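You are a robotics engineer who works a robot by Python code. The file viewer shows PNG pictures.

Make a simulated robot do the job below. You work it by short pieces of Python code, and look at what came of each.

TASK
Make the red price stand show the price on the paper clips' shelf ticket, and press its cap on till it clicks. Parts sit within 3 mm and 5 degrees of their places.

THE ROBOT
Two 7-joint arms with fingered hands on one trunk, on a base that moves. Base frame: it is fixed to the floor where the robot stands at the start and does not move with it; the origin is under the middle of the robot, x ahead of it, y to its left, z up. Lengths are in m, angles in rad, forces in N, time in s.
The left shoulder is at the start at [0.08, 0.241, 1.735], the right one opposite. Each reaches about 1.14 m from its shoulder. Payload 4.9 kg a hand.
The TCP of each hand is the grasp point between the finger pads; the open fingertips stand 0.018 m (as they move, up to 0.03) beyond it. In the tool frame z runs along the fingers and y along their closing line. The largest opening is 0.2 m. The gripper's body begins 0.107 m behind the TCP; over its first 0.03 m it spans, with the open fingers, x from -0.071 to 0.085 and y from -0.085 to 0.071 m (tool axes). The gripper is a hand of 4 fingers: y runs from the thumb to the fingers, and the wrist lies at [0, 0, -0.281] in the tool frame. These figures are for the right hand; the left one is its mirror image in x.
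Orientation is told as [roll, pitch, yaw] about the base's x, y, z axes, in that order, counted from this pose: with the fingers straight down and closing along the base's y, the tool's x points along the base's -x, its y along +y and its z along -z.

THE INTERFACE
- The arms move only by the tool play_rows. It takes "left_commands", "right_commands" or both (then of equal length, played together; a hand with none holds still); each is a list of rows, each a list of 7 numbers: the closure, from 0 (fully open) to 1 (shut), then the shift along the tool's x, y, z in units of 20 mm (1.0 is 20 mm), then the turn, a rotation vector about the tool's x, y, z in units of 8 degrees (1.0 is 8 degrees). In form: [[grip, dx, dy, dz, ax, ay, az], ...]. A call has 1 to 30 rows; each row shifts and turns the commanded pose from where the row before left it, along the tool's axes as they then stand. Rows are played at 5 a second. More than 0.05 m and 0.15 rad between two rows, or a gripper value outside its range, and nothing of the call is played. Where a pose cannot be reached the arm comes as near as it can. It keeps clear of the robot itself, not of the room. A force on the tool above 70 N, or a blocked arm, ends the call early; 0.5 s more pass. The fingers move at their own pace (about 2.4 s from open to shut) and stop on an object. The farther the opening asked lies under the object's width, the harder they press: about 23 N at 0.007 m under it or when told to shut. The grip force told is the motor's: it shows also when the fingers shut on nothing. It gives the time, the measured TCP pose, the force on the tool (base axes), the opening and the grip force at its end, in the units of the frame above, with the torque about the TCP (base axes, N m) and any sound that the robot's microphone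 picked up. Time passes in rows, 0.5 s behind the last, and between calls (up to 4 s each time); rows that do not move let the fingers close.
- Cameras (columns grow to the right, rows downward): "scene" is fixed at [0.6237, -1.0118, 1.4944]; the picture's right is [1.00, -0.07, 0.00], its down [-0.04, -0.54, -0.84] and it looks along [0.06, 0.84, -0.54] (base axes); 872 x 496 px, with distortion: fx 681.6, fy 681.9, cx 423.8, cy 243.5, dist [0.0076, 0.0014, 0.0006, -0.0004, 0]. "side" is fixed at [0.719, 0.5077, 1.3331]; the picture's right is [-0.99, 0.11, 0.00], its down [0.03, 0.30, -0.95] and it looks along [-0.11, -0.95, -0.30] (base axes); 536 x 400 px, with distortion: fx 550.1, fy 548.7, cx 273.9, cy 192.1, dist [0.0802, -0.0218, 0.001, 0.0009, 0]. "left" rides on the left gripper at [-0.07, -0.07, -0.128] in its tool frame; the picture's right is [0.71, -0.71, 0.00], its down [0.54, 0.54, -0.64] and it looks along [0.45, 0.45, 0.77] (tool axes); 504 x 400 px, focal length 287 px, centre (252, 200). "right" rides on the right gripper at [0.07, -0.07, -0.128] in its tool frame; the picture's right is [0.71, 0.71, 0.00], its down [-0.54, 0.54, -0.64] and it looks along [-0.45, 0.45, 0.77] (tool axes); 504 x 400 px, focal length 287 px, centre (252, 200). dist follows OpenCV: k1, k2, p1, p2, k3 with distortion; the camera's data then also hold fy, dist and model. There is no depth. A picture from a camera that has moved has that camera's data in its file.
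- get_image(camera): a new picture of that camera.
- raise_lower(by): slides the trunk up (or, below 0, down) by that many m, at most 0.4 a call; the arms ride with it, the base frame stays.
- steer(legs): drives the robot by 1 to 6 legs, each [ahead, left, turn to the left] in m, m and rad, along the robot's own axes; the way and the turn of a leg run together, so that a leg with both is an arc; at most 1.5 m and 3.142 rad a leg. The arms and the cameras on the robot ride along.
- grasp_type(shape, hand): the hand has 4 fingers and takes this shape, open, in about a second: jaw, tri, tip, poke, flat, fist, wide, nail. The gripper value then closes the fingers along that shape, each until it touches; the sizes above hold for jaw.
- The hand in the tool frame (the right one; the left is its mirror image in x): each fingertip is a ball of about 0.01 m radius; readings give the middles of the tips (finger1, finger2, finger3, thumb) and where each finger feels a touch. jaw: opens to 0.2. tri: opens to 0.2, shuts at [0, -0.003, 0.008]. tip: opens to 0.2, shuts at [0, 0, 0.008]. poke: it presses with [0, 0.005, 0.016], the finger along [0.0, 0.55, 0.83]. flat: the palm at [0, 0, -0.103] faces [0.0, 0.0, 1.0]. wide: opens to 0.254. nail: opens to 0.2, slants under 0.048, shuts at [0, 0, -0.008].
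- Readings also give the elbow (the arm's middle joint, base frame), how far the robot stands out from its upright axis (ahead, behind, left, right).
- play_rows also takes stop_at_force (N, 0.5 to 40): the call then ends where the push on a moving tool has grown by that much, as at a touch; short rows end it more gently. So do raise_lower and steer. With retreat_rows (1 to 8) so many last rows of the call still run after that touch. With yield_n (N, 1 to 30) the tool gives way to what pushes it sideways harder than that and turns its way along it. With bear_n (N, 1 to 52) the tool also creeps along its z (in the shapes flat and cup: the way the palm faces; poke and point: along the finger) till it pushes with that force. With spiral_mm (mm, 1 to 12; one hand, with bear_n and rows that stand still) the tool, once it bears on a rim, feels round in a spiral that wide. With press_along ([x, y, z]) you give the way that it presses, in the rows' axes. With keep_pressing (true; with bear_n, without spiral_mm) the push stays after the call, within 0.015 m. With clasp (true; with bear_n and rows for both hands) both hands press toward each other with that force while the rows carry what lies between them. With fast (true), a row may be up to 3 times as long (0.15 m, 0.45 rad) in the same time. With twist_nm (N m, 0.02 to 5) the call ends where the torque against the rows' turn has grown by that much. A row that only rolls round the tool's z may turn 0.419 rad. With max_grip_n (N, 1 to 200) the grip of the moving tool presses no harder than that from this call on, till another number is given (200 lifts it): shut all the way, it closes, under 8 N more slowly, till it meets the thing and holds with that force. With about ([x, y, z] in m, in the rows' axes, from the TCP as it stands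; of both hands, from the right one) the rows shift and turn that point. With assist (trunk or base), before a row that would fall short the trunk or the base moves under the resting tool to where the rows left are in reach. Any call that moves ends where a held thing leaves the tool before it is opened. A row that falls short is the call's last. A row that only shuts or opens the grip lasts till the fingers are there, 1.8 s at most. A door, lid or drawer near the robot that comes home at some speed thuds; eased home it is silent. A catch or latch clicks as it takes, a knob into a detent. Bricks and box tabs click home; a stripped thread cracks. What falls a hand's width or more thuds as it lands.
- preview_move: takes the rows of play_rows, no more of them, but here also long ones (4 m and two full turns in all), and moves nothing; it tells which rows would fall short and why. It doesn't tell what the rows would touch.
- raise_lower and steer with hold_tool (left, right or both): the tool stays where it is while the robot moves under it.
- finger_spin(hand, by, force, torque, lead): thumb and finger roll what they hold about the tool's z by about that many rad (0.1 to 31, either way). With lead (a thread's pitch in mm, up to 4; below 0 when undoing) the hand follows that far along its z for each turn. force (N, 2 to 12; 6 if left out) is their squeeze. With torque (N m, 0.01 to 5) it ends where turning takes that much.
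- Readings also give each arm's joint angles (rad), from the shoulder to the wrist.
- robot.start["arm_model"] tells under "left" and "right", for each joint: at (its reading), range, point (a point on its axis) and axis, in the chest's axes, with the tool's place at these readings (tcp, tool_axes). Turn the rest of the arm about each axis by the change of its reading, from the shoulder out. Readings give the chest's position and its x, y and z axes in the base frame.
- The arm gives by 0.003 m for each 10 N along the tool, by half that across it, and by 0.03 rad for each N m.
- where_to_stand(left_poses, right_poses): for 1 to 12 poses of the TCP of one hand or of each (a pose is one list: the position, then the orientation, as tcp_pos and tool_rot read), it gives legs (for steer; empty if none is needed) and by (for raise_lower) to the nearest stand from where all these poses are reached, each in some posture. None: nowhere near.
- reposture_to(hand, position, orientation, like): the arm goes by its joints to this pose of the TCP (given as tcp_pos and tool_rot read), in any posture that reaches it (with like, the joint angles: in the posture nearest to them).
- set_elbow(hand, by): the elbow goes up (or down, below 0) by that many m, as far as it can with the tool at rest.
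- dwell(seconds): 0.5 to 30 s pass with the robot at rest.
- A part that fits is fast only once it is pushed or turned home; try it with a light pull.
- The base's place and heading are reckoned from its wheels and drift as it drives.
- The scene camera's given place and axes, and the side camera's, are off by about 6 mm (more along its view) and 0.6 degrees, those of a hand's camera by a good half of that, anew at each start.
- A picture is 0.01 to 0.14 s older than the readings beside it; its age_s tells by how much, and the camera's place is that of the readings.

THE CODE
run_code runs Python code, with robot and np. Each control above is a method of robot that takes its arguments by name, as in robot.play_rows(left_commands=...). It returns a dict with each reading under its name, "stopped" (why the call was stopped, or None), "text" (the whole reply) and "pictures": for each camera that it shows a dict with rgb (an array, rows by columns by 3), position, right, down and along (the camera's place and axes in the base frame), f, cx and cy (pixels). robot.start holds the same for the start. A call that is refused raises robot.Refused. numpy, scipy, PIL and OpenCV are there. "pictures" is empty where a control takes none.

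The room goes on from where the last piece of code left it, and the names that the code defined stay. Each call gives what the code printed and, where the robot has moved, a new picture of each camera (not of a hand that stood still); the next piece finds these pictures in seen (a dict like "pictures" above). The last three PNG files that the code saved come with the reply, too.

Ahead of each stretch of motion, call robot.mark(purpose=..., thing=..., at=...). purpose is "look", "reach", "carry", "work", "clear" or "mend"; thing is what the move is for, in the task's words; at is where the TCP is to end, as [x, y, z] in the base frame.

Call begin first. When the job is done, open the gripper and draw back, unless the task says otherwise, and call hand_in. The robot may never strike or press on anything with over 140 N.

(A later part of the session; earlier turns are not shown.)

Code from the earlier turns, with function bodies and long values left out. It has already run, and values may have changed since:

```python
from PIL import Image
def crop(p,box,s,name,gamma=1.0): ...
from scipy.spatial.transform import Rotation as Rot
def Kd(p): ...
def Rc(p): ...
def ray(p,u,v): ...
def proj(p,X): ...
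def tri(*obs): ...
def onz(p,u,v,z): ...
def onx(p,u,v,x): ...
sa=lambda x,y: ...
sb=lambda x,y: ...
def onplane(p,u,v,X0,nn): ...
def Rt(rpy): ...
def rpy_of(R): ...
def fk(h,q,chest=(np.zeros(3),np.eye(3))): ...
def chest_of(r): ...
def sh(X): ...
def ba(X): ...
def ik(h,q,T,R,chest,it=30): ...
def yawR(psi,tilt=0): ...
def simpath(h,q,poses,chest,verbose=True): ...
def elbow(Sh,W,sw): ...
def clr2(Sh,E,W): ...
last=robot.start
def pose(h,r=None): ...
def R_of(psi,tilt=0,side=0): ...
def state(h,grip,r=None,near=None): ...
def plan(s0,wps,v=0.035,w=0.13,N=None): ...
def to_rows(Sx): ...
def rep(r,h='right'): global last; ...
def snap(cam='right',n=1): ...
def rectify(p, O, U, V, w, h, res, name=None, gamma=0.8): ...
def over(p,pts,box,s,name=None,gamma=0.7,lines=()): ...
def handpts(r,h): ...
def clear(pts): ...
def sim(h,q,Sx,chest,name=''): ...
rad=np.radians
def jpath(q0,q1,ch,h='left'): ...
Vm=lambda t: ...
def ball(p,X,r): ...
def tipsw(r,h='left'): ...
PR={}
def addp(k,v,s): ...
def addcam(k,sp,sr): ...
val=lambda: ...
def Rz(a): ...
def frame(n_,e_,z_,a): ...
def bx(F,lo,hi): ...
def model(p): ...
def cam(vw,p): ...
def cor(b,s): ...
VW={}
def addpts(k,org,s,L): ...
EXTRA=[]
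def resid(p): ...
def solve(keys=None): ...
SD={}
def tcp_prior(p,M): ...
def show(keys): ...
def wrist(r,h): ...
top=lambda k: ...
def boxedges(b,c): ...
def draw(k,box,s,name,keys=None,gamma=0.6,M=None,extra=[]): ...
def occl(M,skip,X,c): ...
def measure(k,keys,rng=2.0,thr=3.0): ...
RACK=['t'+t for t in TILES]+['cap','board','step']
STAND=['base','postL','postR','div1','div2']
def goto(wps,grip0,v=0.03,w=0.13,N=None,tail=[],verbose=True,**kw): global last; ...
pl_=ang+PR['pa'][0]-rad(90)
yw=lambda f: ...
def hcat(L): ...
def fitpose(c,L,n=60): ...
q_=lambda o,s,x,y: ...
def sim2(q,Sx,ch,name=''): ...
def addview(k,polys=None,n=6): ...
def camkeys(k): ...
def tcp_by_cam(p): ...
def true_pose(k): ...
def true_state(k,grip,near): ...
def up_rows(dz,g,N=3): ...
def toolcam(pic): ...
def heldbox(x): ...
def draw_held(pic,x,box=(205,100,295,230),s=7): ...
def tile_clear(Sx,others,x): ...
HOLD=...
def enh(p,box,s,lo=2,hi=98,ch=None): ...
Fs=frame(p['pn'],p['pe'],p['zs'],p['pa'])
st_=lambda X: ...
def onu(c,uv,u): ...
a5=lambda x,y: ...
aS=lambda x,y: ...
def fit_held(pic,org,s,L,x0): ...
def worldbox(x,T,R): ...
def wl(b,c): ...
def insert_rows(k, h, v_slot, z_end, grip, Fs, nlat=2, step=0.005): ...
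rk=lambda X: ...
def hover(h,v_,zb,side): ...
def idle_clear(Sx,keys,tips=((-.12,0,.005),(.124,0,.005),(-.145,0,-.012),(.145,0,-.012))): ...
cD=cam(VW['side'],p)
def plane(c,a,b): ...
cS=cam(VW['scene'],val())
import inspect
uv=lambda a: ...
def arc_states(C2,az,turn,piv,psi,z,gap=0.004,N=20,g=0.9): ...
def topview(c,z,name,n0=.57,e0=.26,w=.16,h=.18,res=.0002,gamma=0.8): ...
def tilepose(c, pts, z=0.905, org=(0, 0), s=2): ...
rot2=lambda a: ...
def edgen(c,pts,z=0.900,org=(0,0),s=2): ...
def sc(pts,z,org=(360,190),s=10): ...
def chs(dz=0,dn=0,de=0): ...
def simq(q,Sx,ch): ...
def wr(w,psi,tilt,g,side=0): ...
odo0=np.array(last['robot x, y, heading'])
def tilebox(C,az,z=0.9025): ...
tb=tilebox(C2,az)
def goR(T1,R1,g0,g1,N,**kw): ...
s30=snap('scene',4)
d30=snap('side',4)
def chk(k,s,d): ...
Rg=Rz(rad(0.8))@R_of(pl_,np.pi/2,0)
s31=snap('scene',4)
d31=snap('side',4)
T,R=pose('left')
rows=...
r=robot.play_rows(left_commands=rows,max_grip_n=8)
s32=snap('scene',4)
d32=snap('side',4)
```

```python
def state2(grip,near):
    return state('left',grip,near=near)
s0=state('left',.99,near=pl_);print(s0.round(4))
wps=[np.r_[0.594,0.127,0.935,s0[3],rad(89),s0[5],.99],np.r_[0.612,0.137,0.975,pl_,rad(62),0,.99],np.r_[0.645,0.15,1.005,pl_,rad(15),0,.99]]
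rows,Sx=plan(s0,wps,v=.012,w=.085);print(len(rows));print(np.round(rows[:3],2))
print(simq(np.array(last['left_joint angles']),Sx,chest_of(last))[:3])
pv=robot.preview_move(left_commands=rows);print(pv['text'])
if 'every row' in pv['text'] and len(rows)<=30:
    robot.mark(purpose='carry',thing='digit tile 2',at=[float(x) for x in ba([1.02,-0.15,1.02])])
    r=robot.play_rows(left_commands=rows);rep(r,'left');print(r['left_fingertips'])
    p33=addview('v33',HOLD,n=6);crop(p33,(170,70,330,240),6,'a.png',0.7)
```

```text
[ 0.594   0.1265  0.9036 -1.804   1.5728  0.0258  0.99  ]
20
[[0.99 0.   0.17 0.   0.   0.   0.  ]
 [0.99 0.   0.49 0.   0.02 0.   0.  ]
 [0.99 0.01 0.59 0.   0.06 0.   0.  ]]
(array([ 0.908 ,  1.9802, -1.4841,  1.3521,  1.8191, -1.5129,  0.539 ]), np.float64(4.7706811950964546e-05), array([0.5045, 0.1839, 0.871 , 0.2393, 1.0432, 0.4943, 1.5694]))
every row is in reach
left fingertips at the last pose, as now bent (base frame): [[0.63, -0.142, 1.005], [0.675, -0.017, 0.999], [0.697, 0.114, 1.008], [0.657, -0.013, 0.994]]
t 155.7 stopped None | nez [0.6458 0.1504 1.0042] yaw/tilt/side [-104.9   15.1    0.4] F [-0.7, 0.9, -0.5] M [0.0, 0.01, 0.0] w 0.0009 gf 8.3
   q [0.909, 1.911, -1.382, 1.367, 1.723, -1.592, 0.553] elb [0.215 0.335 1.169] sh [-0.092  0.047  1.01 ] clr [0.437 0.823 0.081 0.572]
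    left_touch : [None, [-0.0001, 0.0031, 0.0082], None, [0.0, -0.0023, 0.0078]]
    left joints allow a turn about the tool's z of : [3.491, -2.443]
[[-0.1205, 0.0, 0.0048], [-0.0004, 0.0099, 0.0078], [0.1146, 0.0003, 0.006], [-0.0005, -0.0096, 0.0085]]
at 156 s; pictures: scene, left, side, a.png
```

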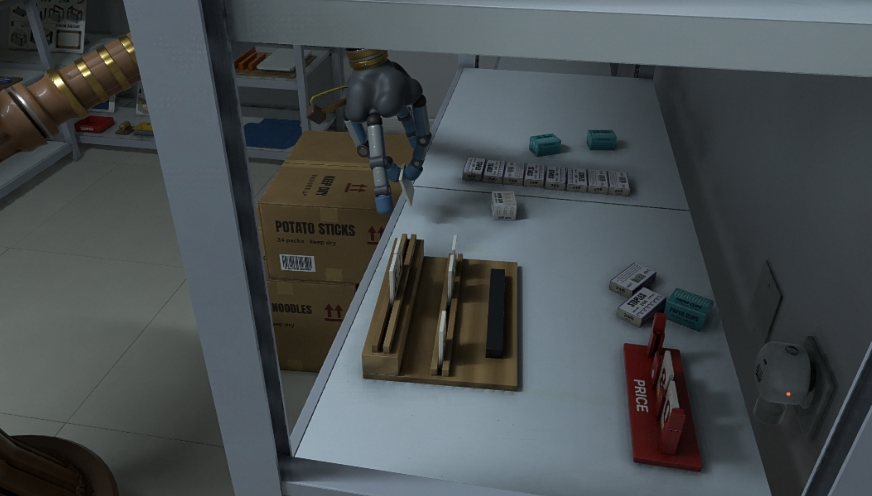

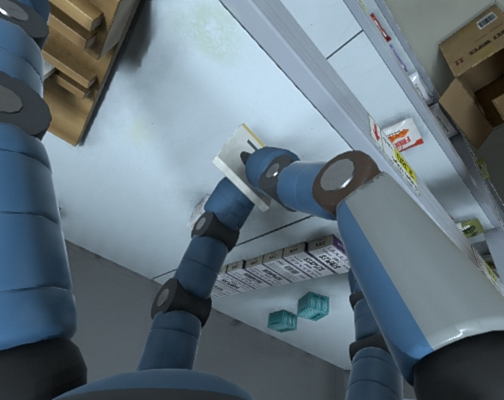

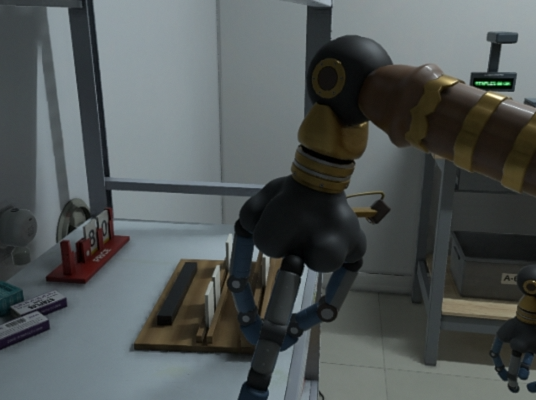

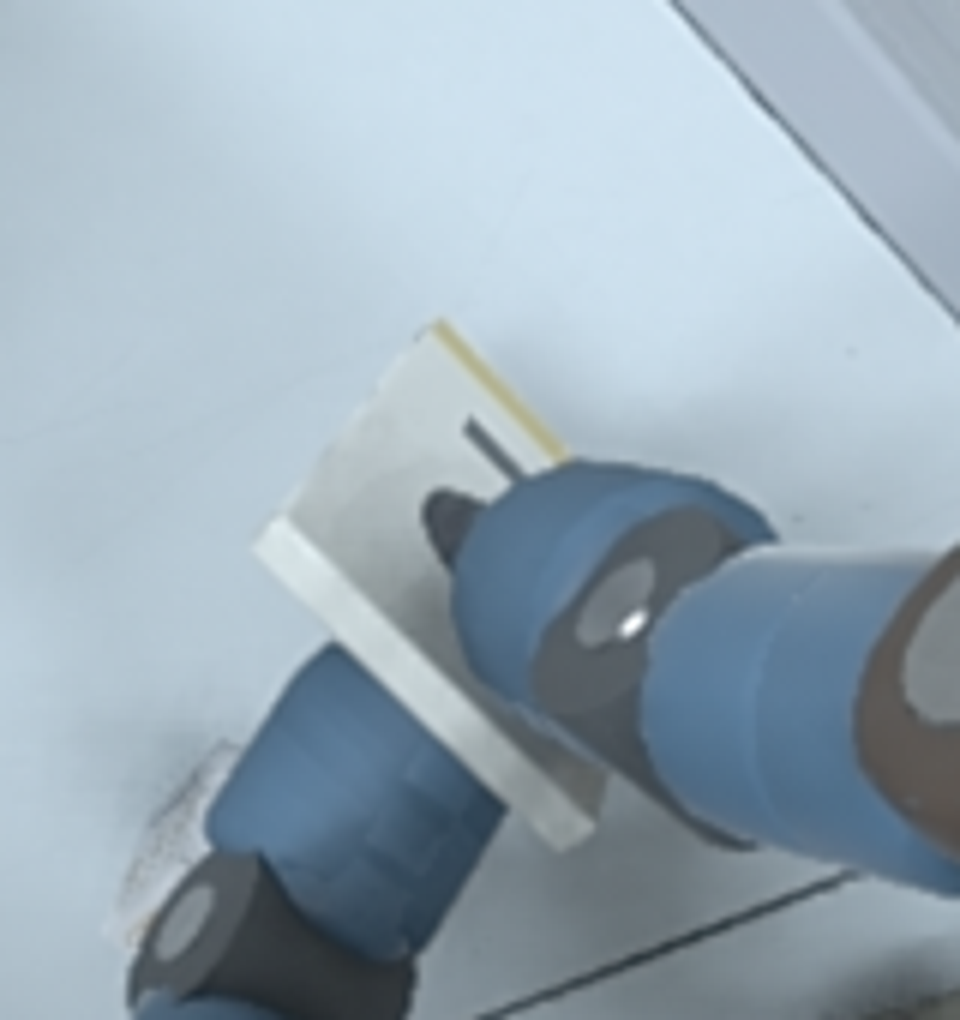

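```python
h2=fit_held(p33,(170,70),6,[((-1,1,-1),250,548),((-1,-1,-1),283,515),((1,1,-1),557,854),((1,-1,-1),597,828),((-1,-1,1),440,318)],[-.003,0,-.004,0,rad(13),0])
T,R=pose('left');print('tile bottom',sh(cor(worldbox(h2,T,R),(0,0,1))))
M=model(val())
for k in M:
    o,Rb,hh=M[k];cs8=np.array([sh(cor(M[k],(a,b,c))) for a in(-1,1) for b in(-1,1) for c in(-1,1)]);print(k,cs8.min(0).round(3),cs8.max(0).round(3))
print(last['robot x, y, heading'],odo0,last['stands out'])
print(RACK,STAND)
```

```text
held top mm [-7.5  0.8 -3.5] rot deg [ 1.  14.4 -0.1] bottom [ 7.4 -0.3 54.6] res 0.65
tile bottom [0.6598 0.1581 0.9515]
board [ 0.651 -0.225  0.905] [0.855 0.054 0.913]
step [ 0.651 -0.225  0.913] [0.712 0.045 0.943]
t2 [ 0.673 -0.014  0.955] [0.68  0.026 1.003]
t1 [ 0.676 -0.077  0.955] [ 0.684 -0.038  1.003]
t6 [ 0.68  -0.141  0.955] [ 0.688 -0.102  1.003]
t8 [ 0.684 -0.205  0.955] [ 0.691 -0.166  1.003]
t9 [ 0.744 -0.01   0.925] [0.751 0.03  0.973]
t3 [ 0.748 -0.073  0.925] [ 0.755 -0.034  0.973]
t0 [ 0.752 -0.137  0.925] [ 0.759 -0.097  0.973]
t5 [ 0.756 -0.201  0.925] [ 0.763 -0.161  0.973]
cap [ 0.802 -0.171  0.913] [0.834 0.007 0.929]
base [ 0.986 -0.301  0.905] [ 1.055 -0.113  0.913]
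postL [ 1.014 -0.129  0.913] [ 1.028 -0.122  0.975]
postR [ 1.013 -0.292  0.913] [ 1.026 -0.285  0.975]
div1 [ 1.015 -0.194  0.913] [ 1.027 -0.171  0.946]
div2 [ 1.014 -0.245  0.913] [ 1.026 -0.228  0.946]
[-0.228, -0.1386, -0.312] [ 0.1807 -0.2714 -0.303 ] [0.86, 0.3, 0.63, 0.507]
['t2', 't1', 't6', 't8', 't9', 't3', 't0', 't5', 'cap', 'board', 'step'] ['base', 'postL', 'postR', 'div1', 'div2']
at 156 s; pictures: none, as the robot has not moved
```

```python
print('back edge',[sh(onz(cS,u,v,0.905)).round(3) for u,v in [(1540/2,985/2),(1380/2,420/2),(1307/2,160/2)]])
hd_=last['robot x, y, heading'][2]
for d_ in (0.40,0.42):
    mv=sh([d_*np.cos(hd_),d_*np.sin(hd_),0]);T,R=pose('left')
    print(d_,'tcp',(sh(T)+mv).round(3),'knuckle',(sh(T+R@[0,.07,-.06])+mv).round(3),'body',(sh(T+R@[0,.075,-.13])+mv).round(3))
    ch=chest_of(last);ch=(ch[0]+ba(mv),ch[1])
    s1=state('left',.99,near=pl_)+np.r_[mv,0,0,0,0]
    for nm,w_ in (('slot1',[np.r_[1.02,-0.146,1.02,pl_,0,rad(-14),.99],np.r_[1.02,-0.146,.97,pl_,0,rad(-14),.99]]),('cap on',[np.r_[1.02,-0.207,1.01,pl_,0,0,.99],np.r_[1.02,-0.207,.98,pl_,0,0,.99]])):
        q,me,mg,E,mc,j=simq(np.array(last['left_joint angles']),plan(s1,w_)[1],ch);print('  ',nm,q.round(2),round(me,4),mg.round(2),E[-1].round(2),mc)
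```

```text
back edge [array([ 1.119, -0.316,  0.905]), array([1.127, 0.281, 0.905]), array([1.136, 0.981, 0.905])]
0.4 tcp [1.045 0.125 1.004] knuckle [1.097 0.124 1.08 ] body [1.084 0.124 1.149]
   slot1 [ 0.51  1.83 -1.4   1.2   1.93 -1.65  0.81] 0.0001 [0.99 0.25 1.17 1.08 0.91 0.29 2.19] [0.71 0.18 1.13] [0.179 0.517 0.074 0.484]
   cap on [ 0.27  1.91 -1.52  1.03  1.84 -1.79  0.85] 0.0001 [0.99 0.21 1.05 0.93 1.01 0.18 2.15] [0.73 0.07 1.16] [0.171 0.467 0.077 0.392]
0.42 tcp [1.065 0.124 1.004] knuckle [1.117 0.123 1.08 ] body [1.104 0.123 1.149]
   slot1 [ 0.56  1.83 -1.39  1.29  1.94 -1.63  0.86] 0.0001 [0.99 0.25 1.18 1.17 0.89 0.31 2.14] [0.72 0.19 1.13] [0.179 0.515 0.074 0.487]
   cap on [ 0.31  1.92 -1.51  1.13  1.86 -1.78  0.91] 0.0001 [0.99 0.21 1.06 1.04 0.99 0.19 2.09] [0.74 0.09 1.17] [0.173 0.475 0.077 0.399]
at 156 s; pictures: none, as the robot has not moved
```

```python
r=robot.steer(legs=[[0.39,0,0]]);rep(r,'left');print(r['robot x, y, heading'],r['left_fingertips'])
p34=addview('v34',HOLD,n=6);s34=snap('scene',3);d34=snap('side',3)
draw('v34',(0,0,504,400),2,'a.png',keys=STAND)
draw_held(p34,h2).save('b.png')
T,R=pose('left');tips=np.array(last['left_fingertips'])@R.T+T
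cs_=dict(cS);cs_['rgb']=s34['rgb'];b=worldbox(h2,T,R)
over(cs_,tips,(560,130,740,310),5,'c.png',0.6,lines=[np.array([cor(b,e1),cor(b,e2)]) for e1,e2,_ in boxedges(b,cs_)])
```

```text
t 158.8 stopped None | nez [1.0412 0.1235 1.0034] yaw/tilt/side [-105.1   15.1    0.2] F [0.1, 0.2, 0.1] M [0.0, 0.02, 0.01] w 0.0016 gf 7.9
   q [0.908, 1.909, -1.382, 1.363, 1.724, -1.593, 0.553] elb [0.609 0.307 1.165] sh [0.299 0.024 1.01 ] clr [0.181 0.543 0.092 0.617]
    left_touch : [None, [-0.0003, 0.0036, 0.0078], None, [-0.0006, -0.0022, 0.0078]]
[0.1465, -0.2595, -0.313] [[-0.1164, -0.0002, 0.0062], [-0.0004, 0.0099, 0.0078], [0.1146, 0.0003, 0.006], [-0.0005, -0.0096, 0.0085]]
at 159 s; pictures: scene, right, left, side, a.png, b.png, c.png
```

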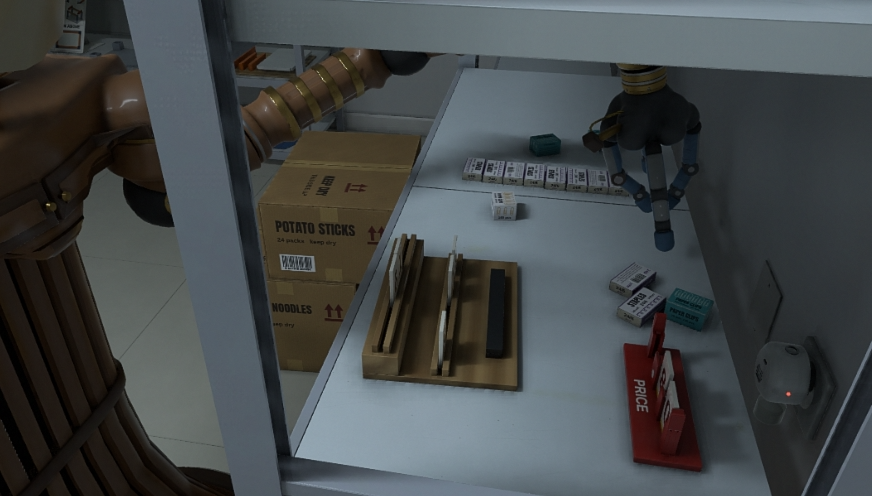

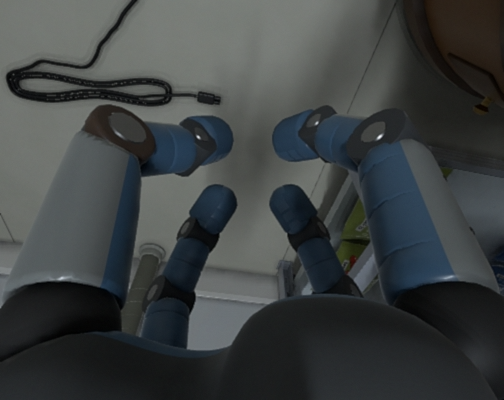

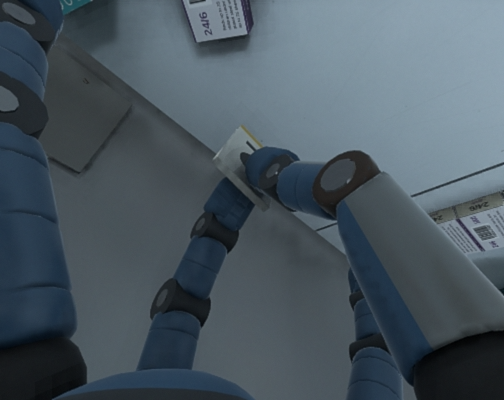

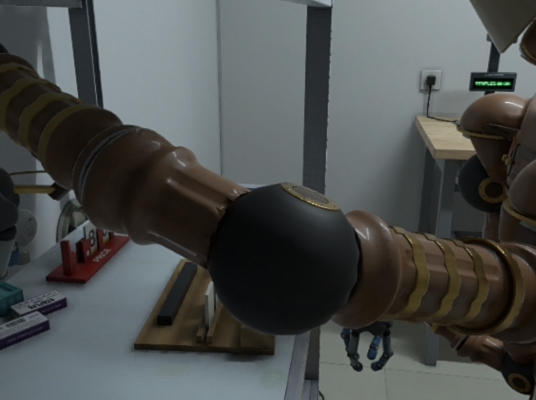

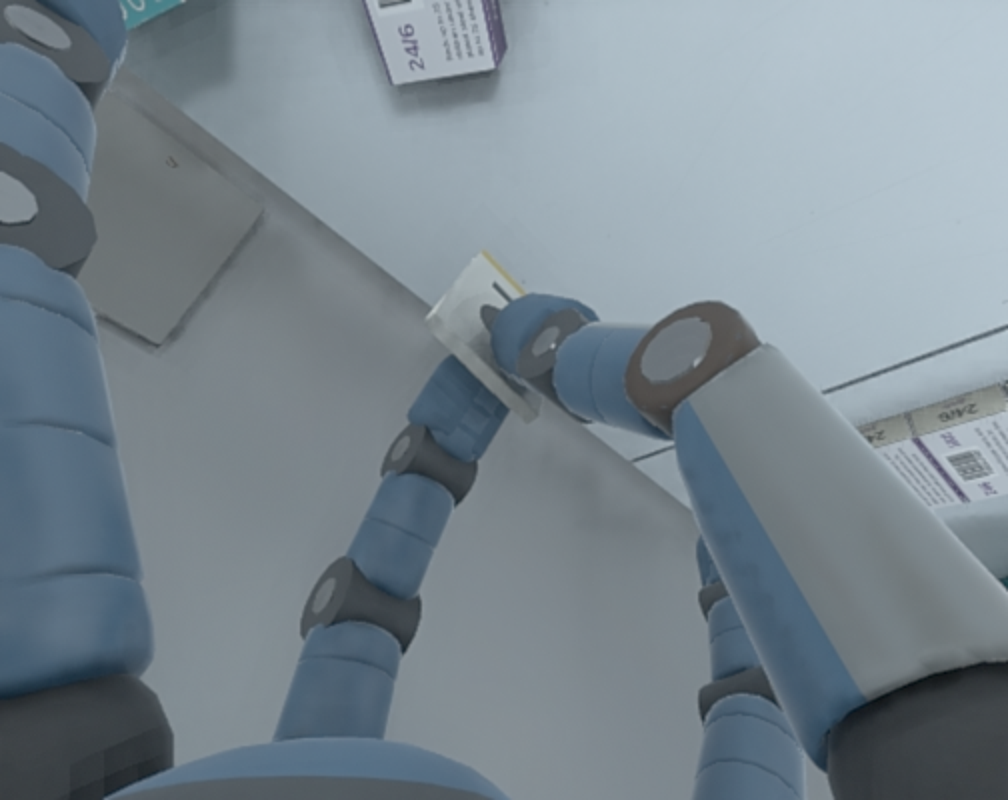

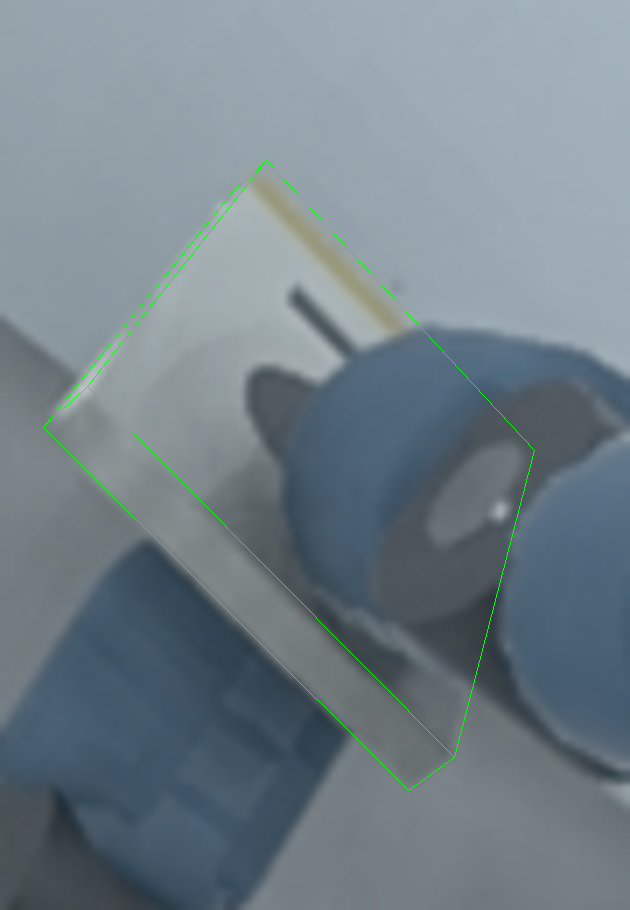

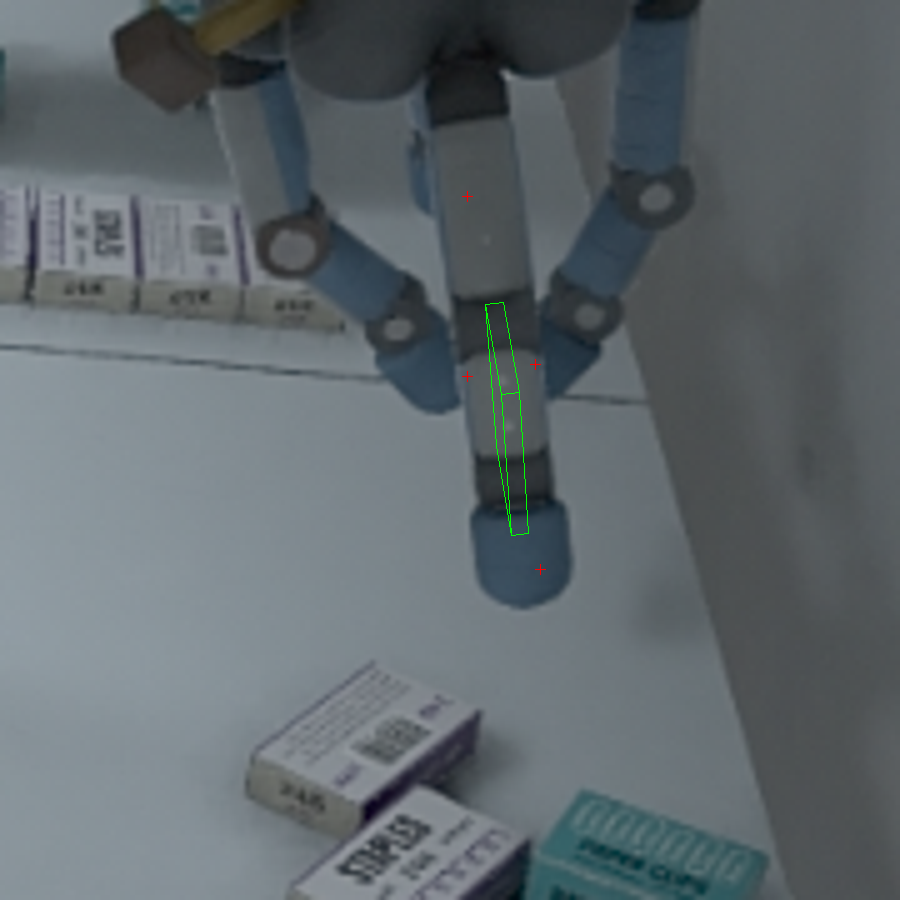

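```python
s0=state('left',.99,near=pl_);side=-h2[4]
H=hover(h2,0.054,0.077,side);print(np.round(H,4),np.degrees(side))
wps=[np.r_[1.025,-0.02,1.030,pl_,rad(4),side*.75,.99],np.r_[H,pl_,0,side,.99]]
rows,Sx=plan(s0,wps,v=.024,w=.1);print(len(rows))
print(tile_clear(Sx,STAND,h2),idle_clear(Sx,STAND))
print(simq(np.array(last['left_joint angles']),Sx,chest_of(last))[4])
pv=robot.preview_move(left_commands=rows);print(pv['text'])
if 'every row' in pv['text']:
    robot.mark(purpose='carry',thing='digit tile 2',at=[float(x) for x in ba(hover(h2,0.055,0.009,side))])
    r=robot.play_rows(left_commands=rows);rep(r,'left');print(r['left_fingertips'])
    p35=addview('v35',HOLD,n=8);s35=snap('scene',4);d35=snap('side',4)
    draw('v35',(60,0,360,240),4,'a.png',keys=STAND)
    draw_held(p35,h2).save('b.png')
```

```text
[ 1.0211 -0.1467  1.0368] -14.439341221267142
14
(0.0036, 'postL', array([ 1.022, -0.101,  1.036])) (0.0567, 'postL', array([1.027, 0.012, 1.026]))
[0.181 0.515 0.059 0.482]
every row is in reach
left fingertips at the last pose, as now bent (base frame): [[0.922, -0.505, 1.06], [0.96, -0.399, 1.03], [0.978, -0.288, 1.003], [0.942, -0.394, 1.03]]
t 162.1 stopped None | nez [ 1.0186 -0.1464  1.0381] yaw/tilt/side [-104.5    0.2  -14.7] F [0.1, 0.3, 0.4] M [0.0, 0.01, 0.02] w 0.0016 gf 7.5
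   q [0.478, 1.911, -1.356, 1.079, 1.97, -1.731, 0.778] elb [0.702 0.154 1.165] sh [0.299 0.024 1.008] clr [0.19  0.52  0.056 0.482]
    left_touch : [None, [-0.0003, 0.0034, 0.0081], None, [-0.0001, -0.0018, 0.0077]]
    left joints allow a turn about the tool's z of : [3.84, -2.269]
[[-0.116, -0.0002, 0.0075], [-0.0004, 0.0099, 0.0078], [0.1146, 0.0003, 0.006], [-0.0005, -0.0096, 0.0085]]
at 162 s; pictures: scene, left, side, a.png, b.png
```

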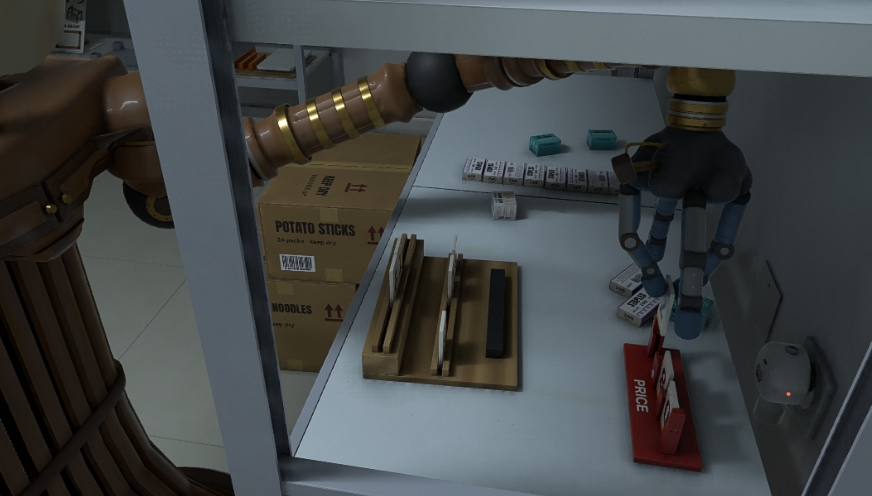

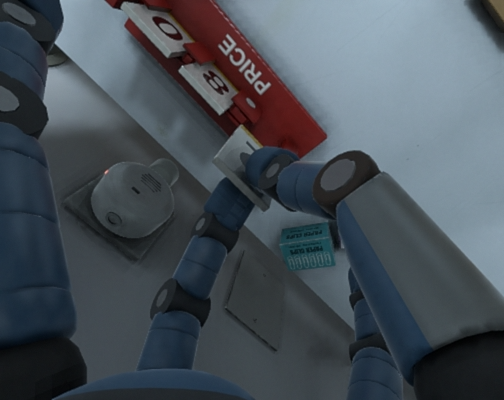

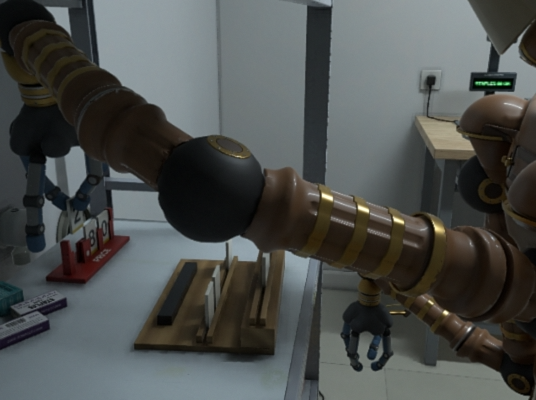

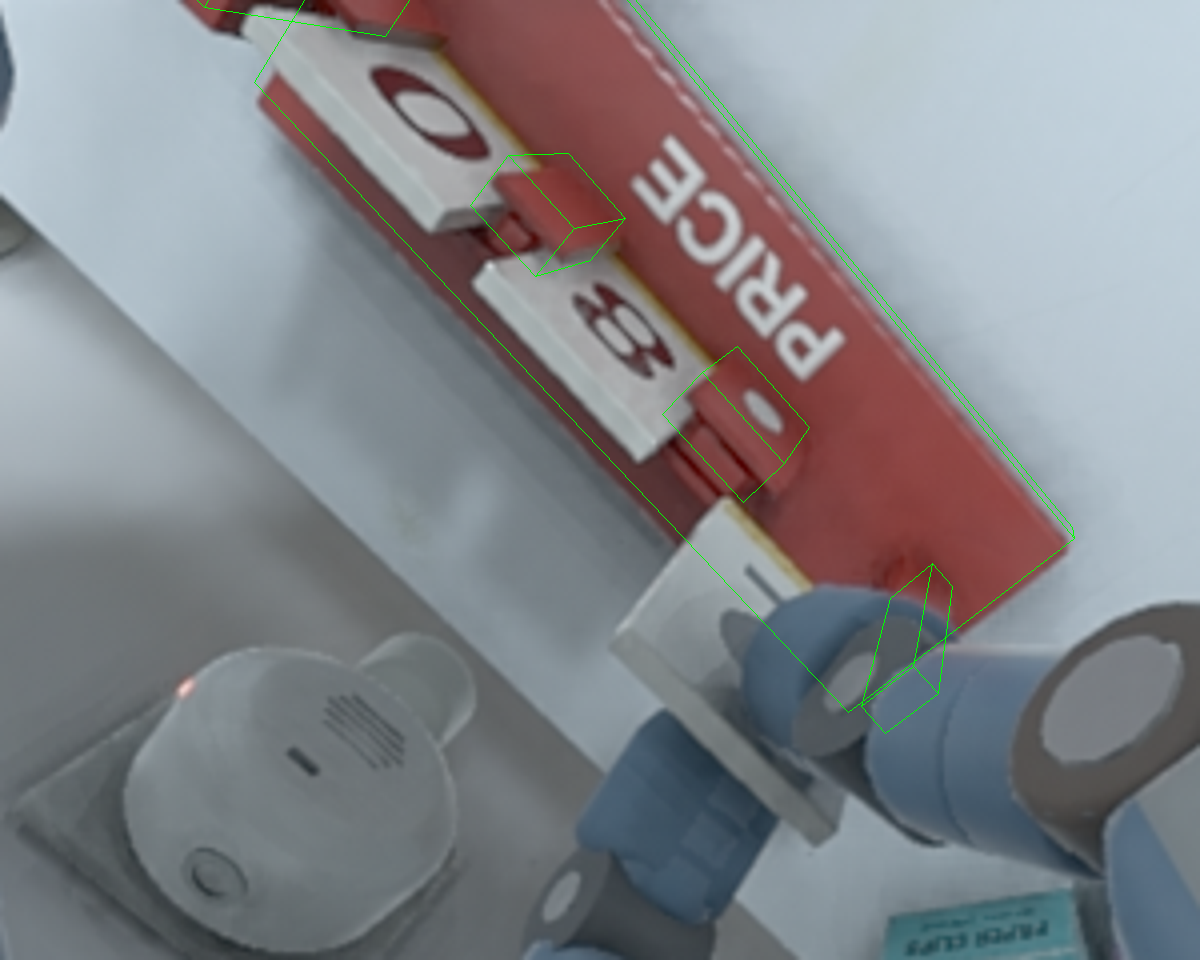

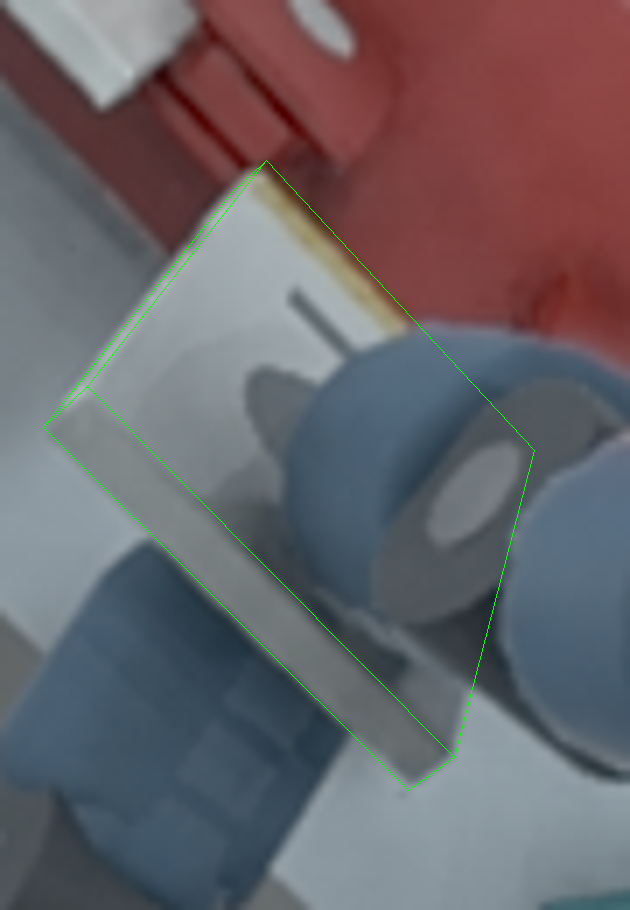

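```python
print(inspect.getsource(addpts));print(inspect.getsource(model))
def loosen(k,t=.004,r_=0.3):
    for i in range(3): PR[f's{k}_t{i}'][2]=t;PR[f's{k}_r{i}'][2]=rad(r_)
loosen('v35')
VW['v35']['polys']=[[(212,160),(242,122),(262,146),(300,150),(360,150),(504,300),(504,400),(130,400),(215,180)],[(0,0),(65,0),(85,400),(0,400)]]
for rg_,keys in ((6,['base']),(3,['base']),(2,STAND),(1.5,STAND)):
    print(measure('v35',keys,rg_));solve(camkeys('sv35'))
print([(k,round(PR[k][0],4),round(SD[k],4)) for k in camkeys('sv35')])
T,R=true_pose('v35');print('true',sh(T).round(4),'reading',sh(pose('left')[0]).round(4))
h2b=fit_held(p35,(205,100),7,[((-1,1,-1),44,428),((-1,-1,-1),80,393),((1,1,-1),408,790),((1,-1,-1),455,757),((-1,-1,1),257,168)],h2)
b=worldbox(h2b,T,R);print('bottom in stand',((cor(b,(0,0,1))-Fs[0])@Fs[1]*1e3).round(1),'top',((cor(b,(0,0,-1))-Fs[0])@Fs[1]*1e3).round(1))
draw('v35',(60,0,360,240),4,'a.png',keys=STAND)
cs_=dict(cS);cs_['rgb']=s35['rgb'];M=model(val())
L=[np.array([cor(bb,e1),cor(bb,e2)]) for bb in [b,M['postL'],M['div1']] for e1,e2,_ in boxedges(bb,cs_)]
I=over(cs_,[],(630,260,700,380),8,None,0.5,lines=L);crop(cs_,(630,260,700,380),8,'x.png',0.5);hcat([I,Image.open('x.png')]).save('b.png')
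cd_=dict(cD);cd_['rgb']=d35['rgb']
L=[np.array([cor(bb,e1),cor(bb,e2)]) for bb in [b,M['postL'],M['div1']] for e1,e2,_ in boxedges(bb,cd_)]
I=over(cd_,[],(45,180,125,290),8,None,0.5,lines=L);crop(cd_,(45,180,125,290),8,'x.png',0.5);hcat([I,Image.open('x.png')]).save('c.png')
```

```text
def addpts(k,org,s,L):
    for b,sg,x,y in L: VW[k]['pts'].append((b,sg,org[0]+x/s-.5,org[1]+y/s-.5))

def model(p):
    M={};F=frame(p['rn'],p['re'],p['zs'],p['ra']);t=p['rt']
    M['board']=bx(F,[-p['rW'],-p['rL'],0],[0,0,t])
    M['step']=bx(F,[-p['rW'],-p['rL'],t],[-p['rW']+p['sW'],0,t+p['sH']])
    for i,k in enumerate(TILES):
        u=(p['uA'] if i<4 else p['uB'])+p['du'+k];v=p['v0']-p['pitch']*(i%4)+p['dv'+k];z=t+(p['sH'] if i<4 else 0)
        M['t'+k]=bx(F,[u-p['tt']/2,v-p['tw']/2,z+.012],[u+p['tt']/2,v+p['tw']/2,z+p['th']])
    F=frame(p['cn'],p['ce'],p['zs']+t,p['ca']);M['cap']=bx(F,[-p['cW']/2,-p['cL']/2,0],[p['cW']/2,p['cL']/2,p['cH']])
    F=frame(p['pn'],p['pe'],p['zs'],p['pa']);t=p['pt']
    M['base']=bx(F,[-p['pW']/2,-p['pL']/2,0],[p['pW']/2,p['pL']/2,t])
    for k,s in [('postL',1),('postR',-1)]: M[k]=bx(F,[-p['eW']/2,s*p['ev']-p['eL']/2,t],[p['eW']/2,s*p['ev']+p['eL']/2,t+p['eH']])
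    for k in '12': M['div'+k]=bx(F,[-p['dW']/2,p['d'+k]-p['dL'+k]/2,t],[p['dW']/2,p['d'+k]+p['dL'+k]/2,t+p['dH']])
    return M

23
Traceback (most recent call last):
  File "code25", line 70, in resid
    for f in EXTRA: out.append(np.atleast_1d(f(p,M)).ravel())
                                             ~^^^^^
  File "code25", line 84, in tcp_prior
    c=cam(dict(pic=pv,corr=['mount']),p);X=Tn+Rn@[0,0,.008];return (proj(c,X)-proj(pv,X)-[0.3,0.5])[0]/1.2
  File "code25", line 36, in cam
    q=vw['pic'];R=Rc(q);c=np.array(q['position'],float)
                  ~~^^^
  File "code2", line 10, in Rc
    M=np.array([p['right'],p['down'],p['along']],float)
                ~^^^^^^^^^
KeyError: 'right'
at 162 s; pictures: none, as the robot has not moved
```

```python
def solve1(k,extra_keys=[],Mf=None):
    global VW,EXTRA
    V0,E0=VW,EXTRA
    try:
        VW={kk:V0[kk] for kk in ([k] if isinstance(k,str) else k)};EXTRA=[]
        solve(sum([camkeys('s'+kk) for kk in VW if kk[0]=='v'],[])+extra_keys)
    finally: VW,EXTRA=V0,E0
for rg_,keys in ((6,['base']),(3,['base']),(2,STAND),(1.5,STAND)):
    print(measure('v35',keys,rg_));solve1('v35')
print([(k,round(PR[k][0],4),round(SD[k],4)) for k in camkeys('sv35')])
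T,R=true_pose('v35');print('true',sh(T).round(4),'reading',sh(pose('left')[0]).round(4))
h2b=fit_held(p35,(205,100),7,[((-1,1,-1),44,428),((-1,-1,-1),80,393),((1,1,-1),408,790),((1,-1,-1),455,757),((-1,-1,1),257,168)],h2)
b=worldbox(h2b,T,R);print('bottom in stand',((cor(b,(0,0,1))-Fs[0])@Fs[1]*1e3).round(1),'top',((cor(b,(0,0,-1))-Fs[0])@Fs[1]*1e3).round(1))
draw('v35',(60,0,360,240),4,'a.png',keys=STAND)
cs_=dict(cS);cs_['rgb']=s35['rgb'];M=model(val())
L=[np.array([cor(bb,e1),cor(bb,e2)]) for bb in [b,M['postL'],M['div1']] for e1,e2,_ in boxedges(bb,cs_)]
I=over(cs_,[],(630,260,700,380),8,None,0.5,lines=L);crop(cs_,(630,260,700,380),8,'x.png',0.5);hcat([I,Image.open('x.png')]).save('b.png')
cd_=dict(cD);cd_['rgb']=d35['rgb']
L=[np.array([cor(bb,e1),cor(bb,e2)]) for bb in [b,M['postL'],M['div1']] for e1,e2,_ in boxedges(bb,cd_)]
I=over(cd_,[],(45,180,125,290),8,None,0.5,lines=L);crop(cd_,(45,180,125,290),8,'x.png',0.5);hcat([I,Image.open('x.png')]).save('c.png')
```

```text
23
rms 3.3178080495255307 n 23
23
rms 0.6421596997876186 n 23
33
rms 0.7320938068049517 n 33
33
rms 0.6703473443493829 n 33
[('sv35_t0', np.float64(-0.0011), np.float64(0.0013)), ('sv35_t1', np.float64(-0.0032), np.float64(0.0011)), ('sv35_t2', np.float64(-0.0003), np.float64(0.0009)), ('sv35_r0', np.float64(-0.0008), np.float64(0.0043)), ('sv35_r1', np.float64(-0.0022), np.float64(0.0044)), ('sv35_r2', np.float64(-0.0044), np.float64(0.003))]
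true [ 1.0157 -0.1517  1.0355] reading [ 1.0186 -0.1464  1.0381]
held top mm [-7.6  0.9 -3.6] rot deg [ 0.2 14.3 -0.5] bottom [ 7.3  0.7 54.6] res 0.55
bottom in stand [-4.4 48.8 75.7] top [ -4.2  49.  135.7]
at 162 s; pictures: b.png, x.png, c.png
```

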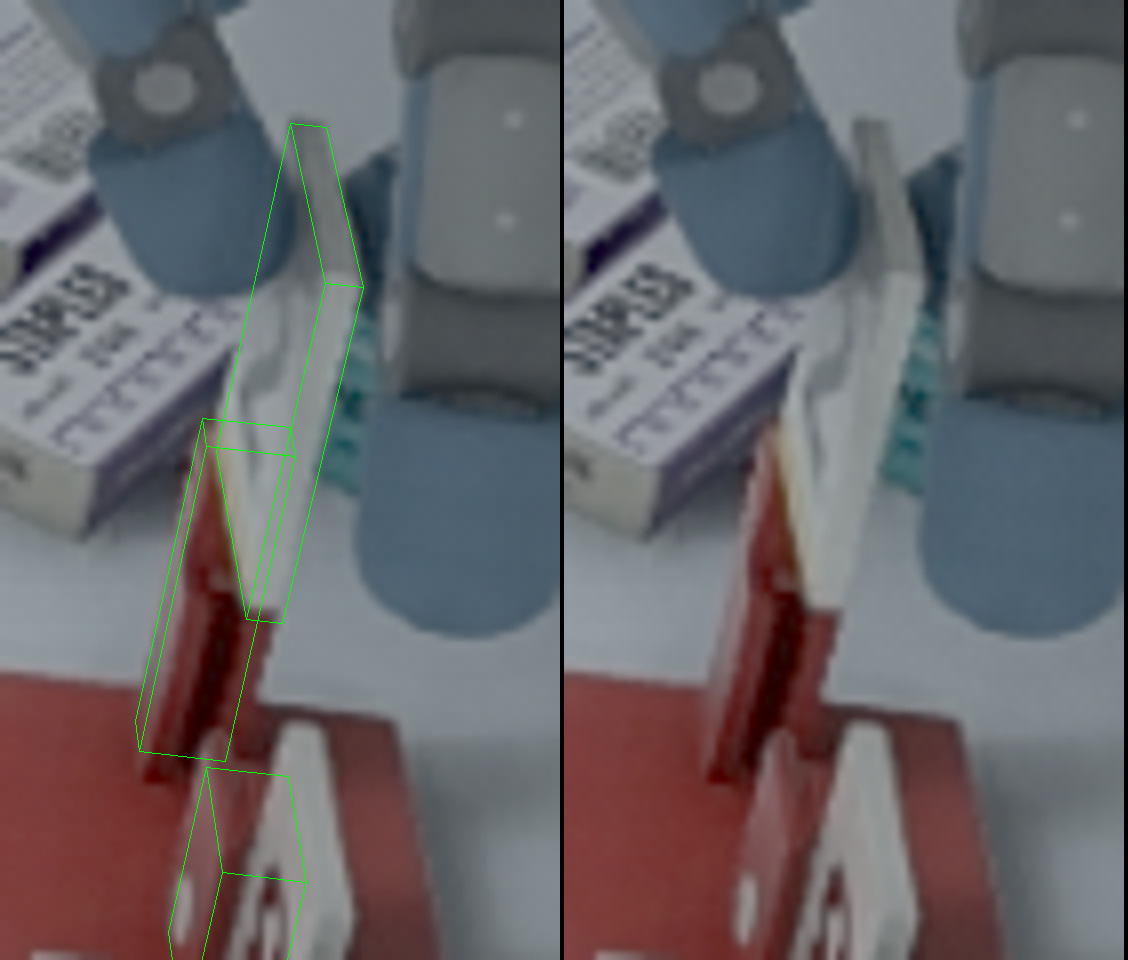

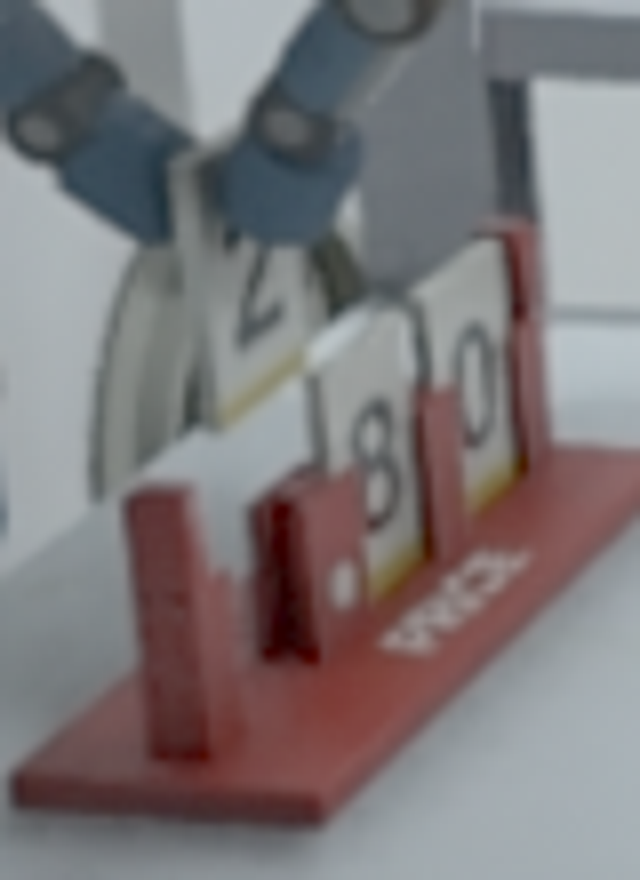

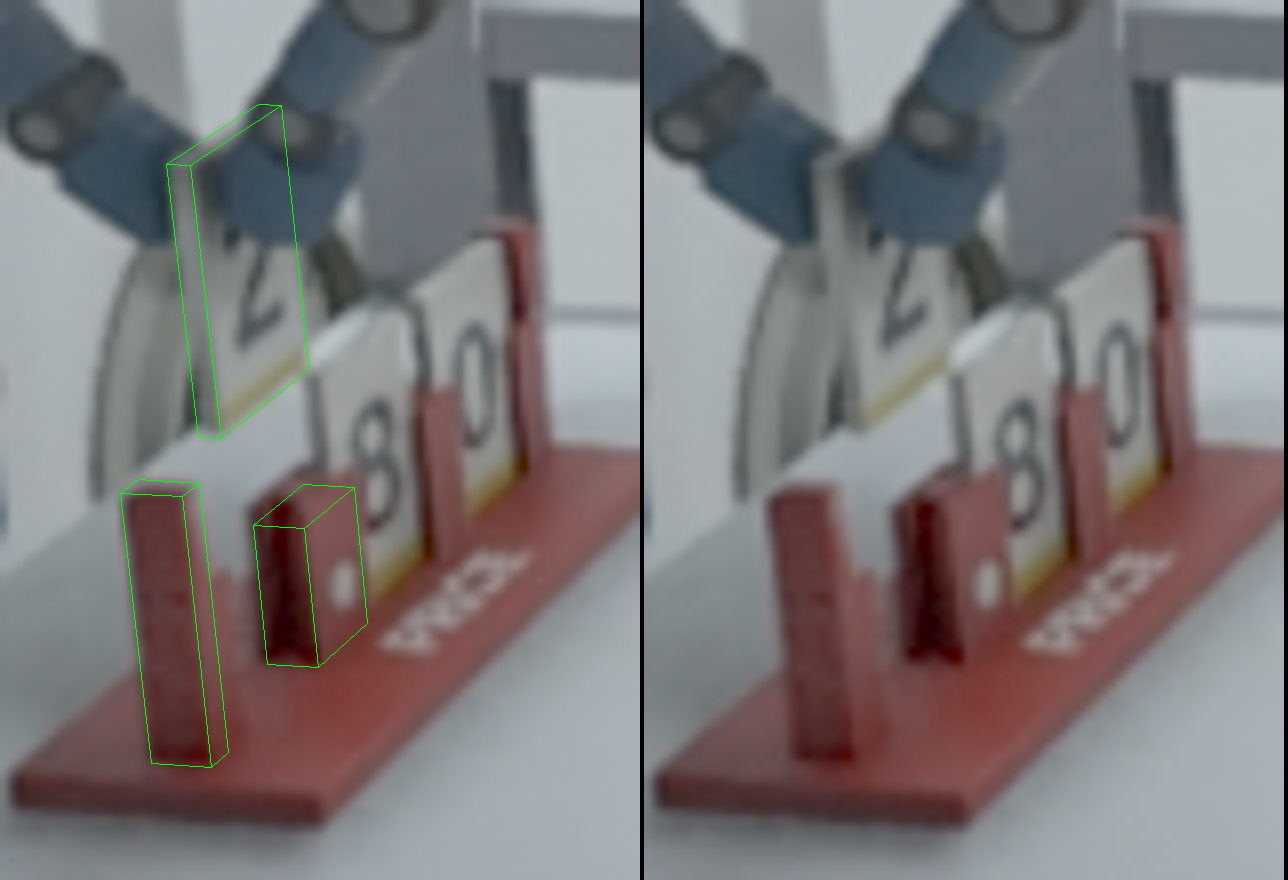

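```python
print('staples top',[sh(onz(cS,u/2,v/2,0.921))[:2].round(3).tolist() for u,v in [(1235,615),(1287,575),(1328,592),(1282,632)]],'foot',sh(onz(cS,1282/2,653/2,0.905)).round(3))
print('teal top',[sh(onz(cS,u/2,v/2,0.933))[:2].round(3).tolist() for u,v in [(1347,577),(1427,598),(1412,628),(1333,603)]],'foot',sh(onz(cS,1402/2,661/2,0.905)).round(3))
Hn=hover(h2b,0.0545,0.0084,-h2b[4]);Rn1=R_of(pl_,0,-h2b[4])
for t_ in [(.1146,0,.006),(-.116,0,.0075),(.145,0,-.012)]: print((np.array(Hn)+sh(Rn1@np.array(t_))).round(4))
rows=insert_rows('v35',h2b,0.0543,0.052,.99,Fs,nlat=2,step=0.006);print(len(rows))
r=robot.play_rows(left_commands=rows,stop_at_force=2.0);rep(r,'left')
p36=addview('v36',VW['v35']['polys'],n=8);s36=snap('scene',4);d36=snap('side',4)
def refit(k,kprev,keys=STAND):
    loosen(k,.002,.2)
    for a in camkeys('s'+k): PR[a][0]=PR[a][1]=PR[a.replace(k,kprev)][0]
    for rg_ in (3,2,1.5): measure(k,keys,rg_);solve1(k)
    T,R=true_pose(k);print('true',sh(T).round(4),'reading',sh(pose('left',VW[k]['r'])[0]).round(4));return T,R
T,R=refit('v36','v35')
b=worldbox(h2b,T,R);print('bottom in stand',((cor(b,(0,0,1))-Fs[0])@Fs[1]*1e3).round(1),'top',((cor(b,(0,0,-1))-Fs[0])@Fs[1]*1e3).round(1))
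hcat([draw('v36',(140,40,320,240),4.5,None,keys=STAND),draw_held(p36,h2b)]).save('a.png')
def two(s,d,name,sbox=(630,270,700,380),dbox=(45,180,125,290),k=8):
    f=lambda p,box:Image.fromarray((255*(p['rgb']/255.)**.5).astype(np.uint8)).crop(box).resize(((box[2]-box[0])*k,(box[3]-box[1])*k),Image.BICUBIC)
    hcat([f(s,sbox),f(d,dbox)]).save(name)
two(s36,d36,'b.png')
```

```text
staples top [[0.982, -0.048], [1.021, 0.006], [1.047, -0.01], [1.012, -0.062]] foot [ 1.014 -0.064  0.905]
teal top [[1.058, -0.007], [1.109, -0.023], [1.093, -0.059], [1.045, -0.04]] foot [ 1.092 -0.059  0.905]
[ 1.0205 -0.0367  0.934 ]
[ 1.0197 -0.2605  0.9896]
[ 1.0206 -0.0028  0.9439]
shift [4.3 5.3 0. ] turn [ 0.2 -0.2 -0.5] down 23.7
6
t 164.7 stopped None | nez [ 1.023  -0.1429  1.014 ] yaw/tilt/side [-105.1    0.1  -14.2] F [-0.2, -0.5, -0.4] M [-0.02, 0.01, -0.01] w 0.0016 gf 7.9
   q [0.489, 1.88, -1.372, 1.103, 1.95, -1.709, 0.764] elb [0.704 0.161 1.157] sh [0.299 0.023 1.012] clr [0.2   0.521 0.079 0.487]
    left_touch : [None, [-0.0002, 0.0029, 0.0077], None, [-0.0004, -0.0023, 0.0077]]
    left joints allow a turn about the tool's z of : [3.665, -2.269]
rms 1.057395391946705 n 31
rms 0.771472386542717 n 31
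rms 0.6178326820757191 n 26
true [ 1.021  -0.1457  1.0125] reading [ 1.023  -0.1429  1.014 ]
bottom in stand [ 0.7 55.2 52.7] top [  1.   54.9 112.7]
at 165 s; pictures: scene, left, side, a.png, b.png
```

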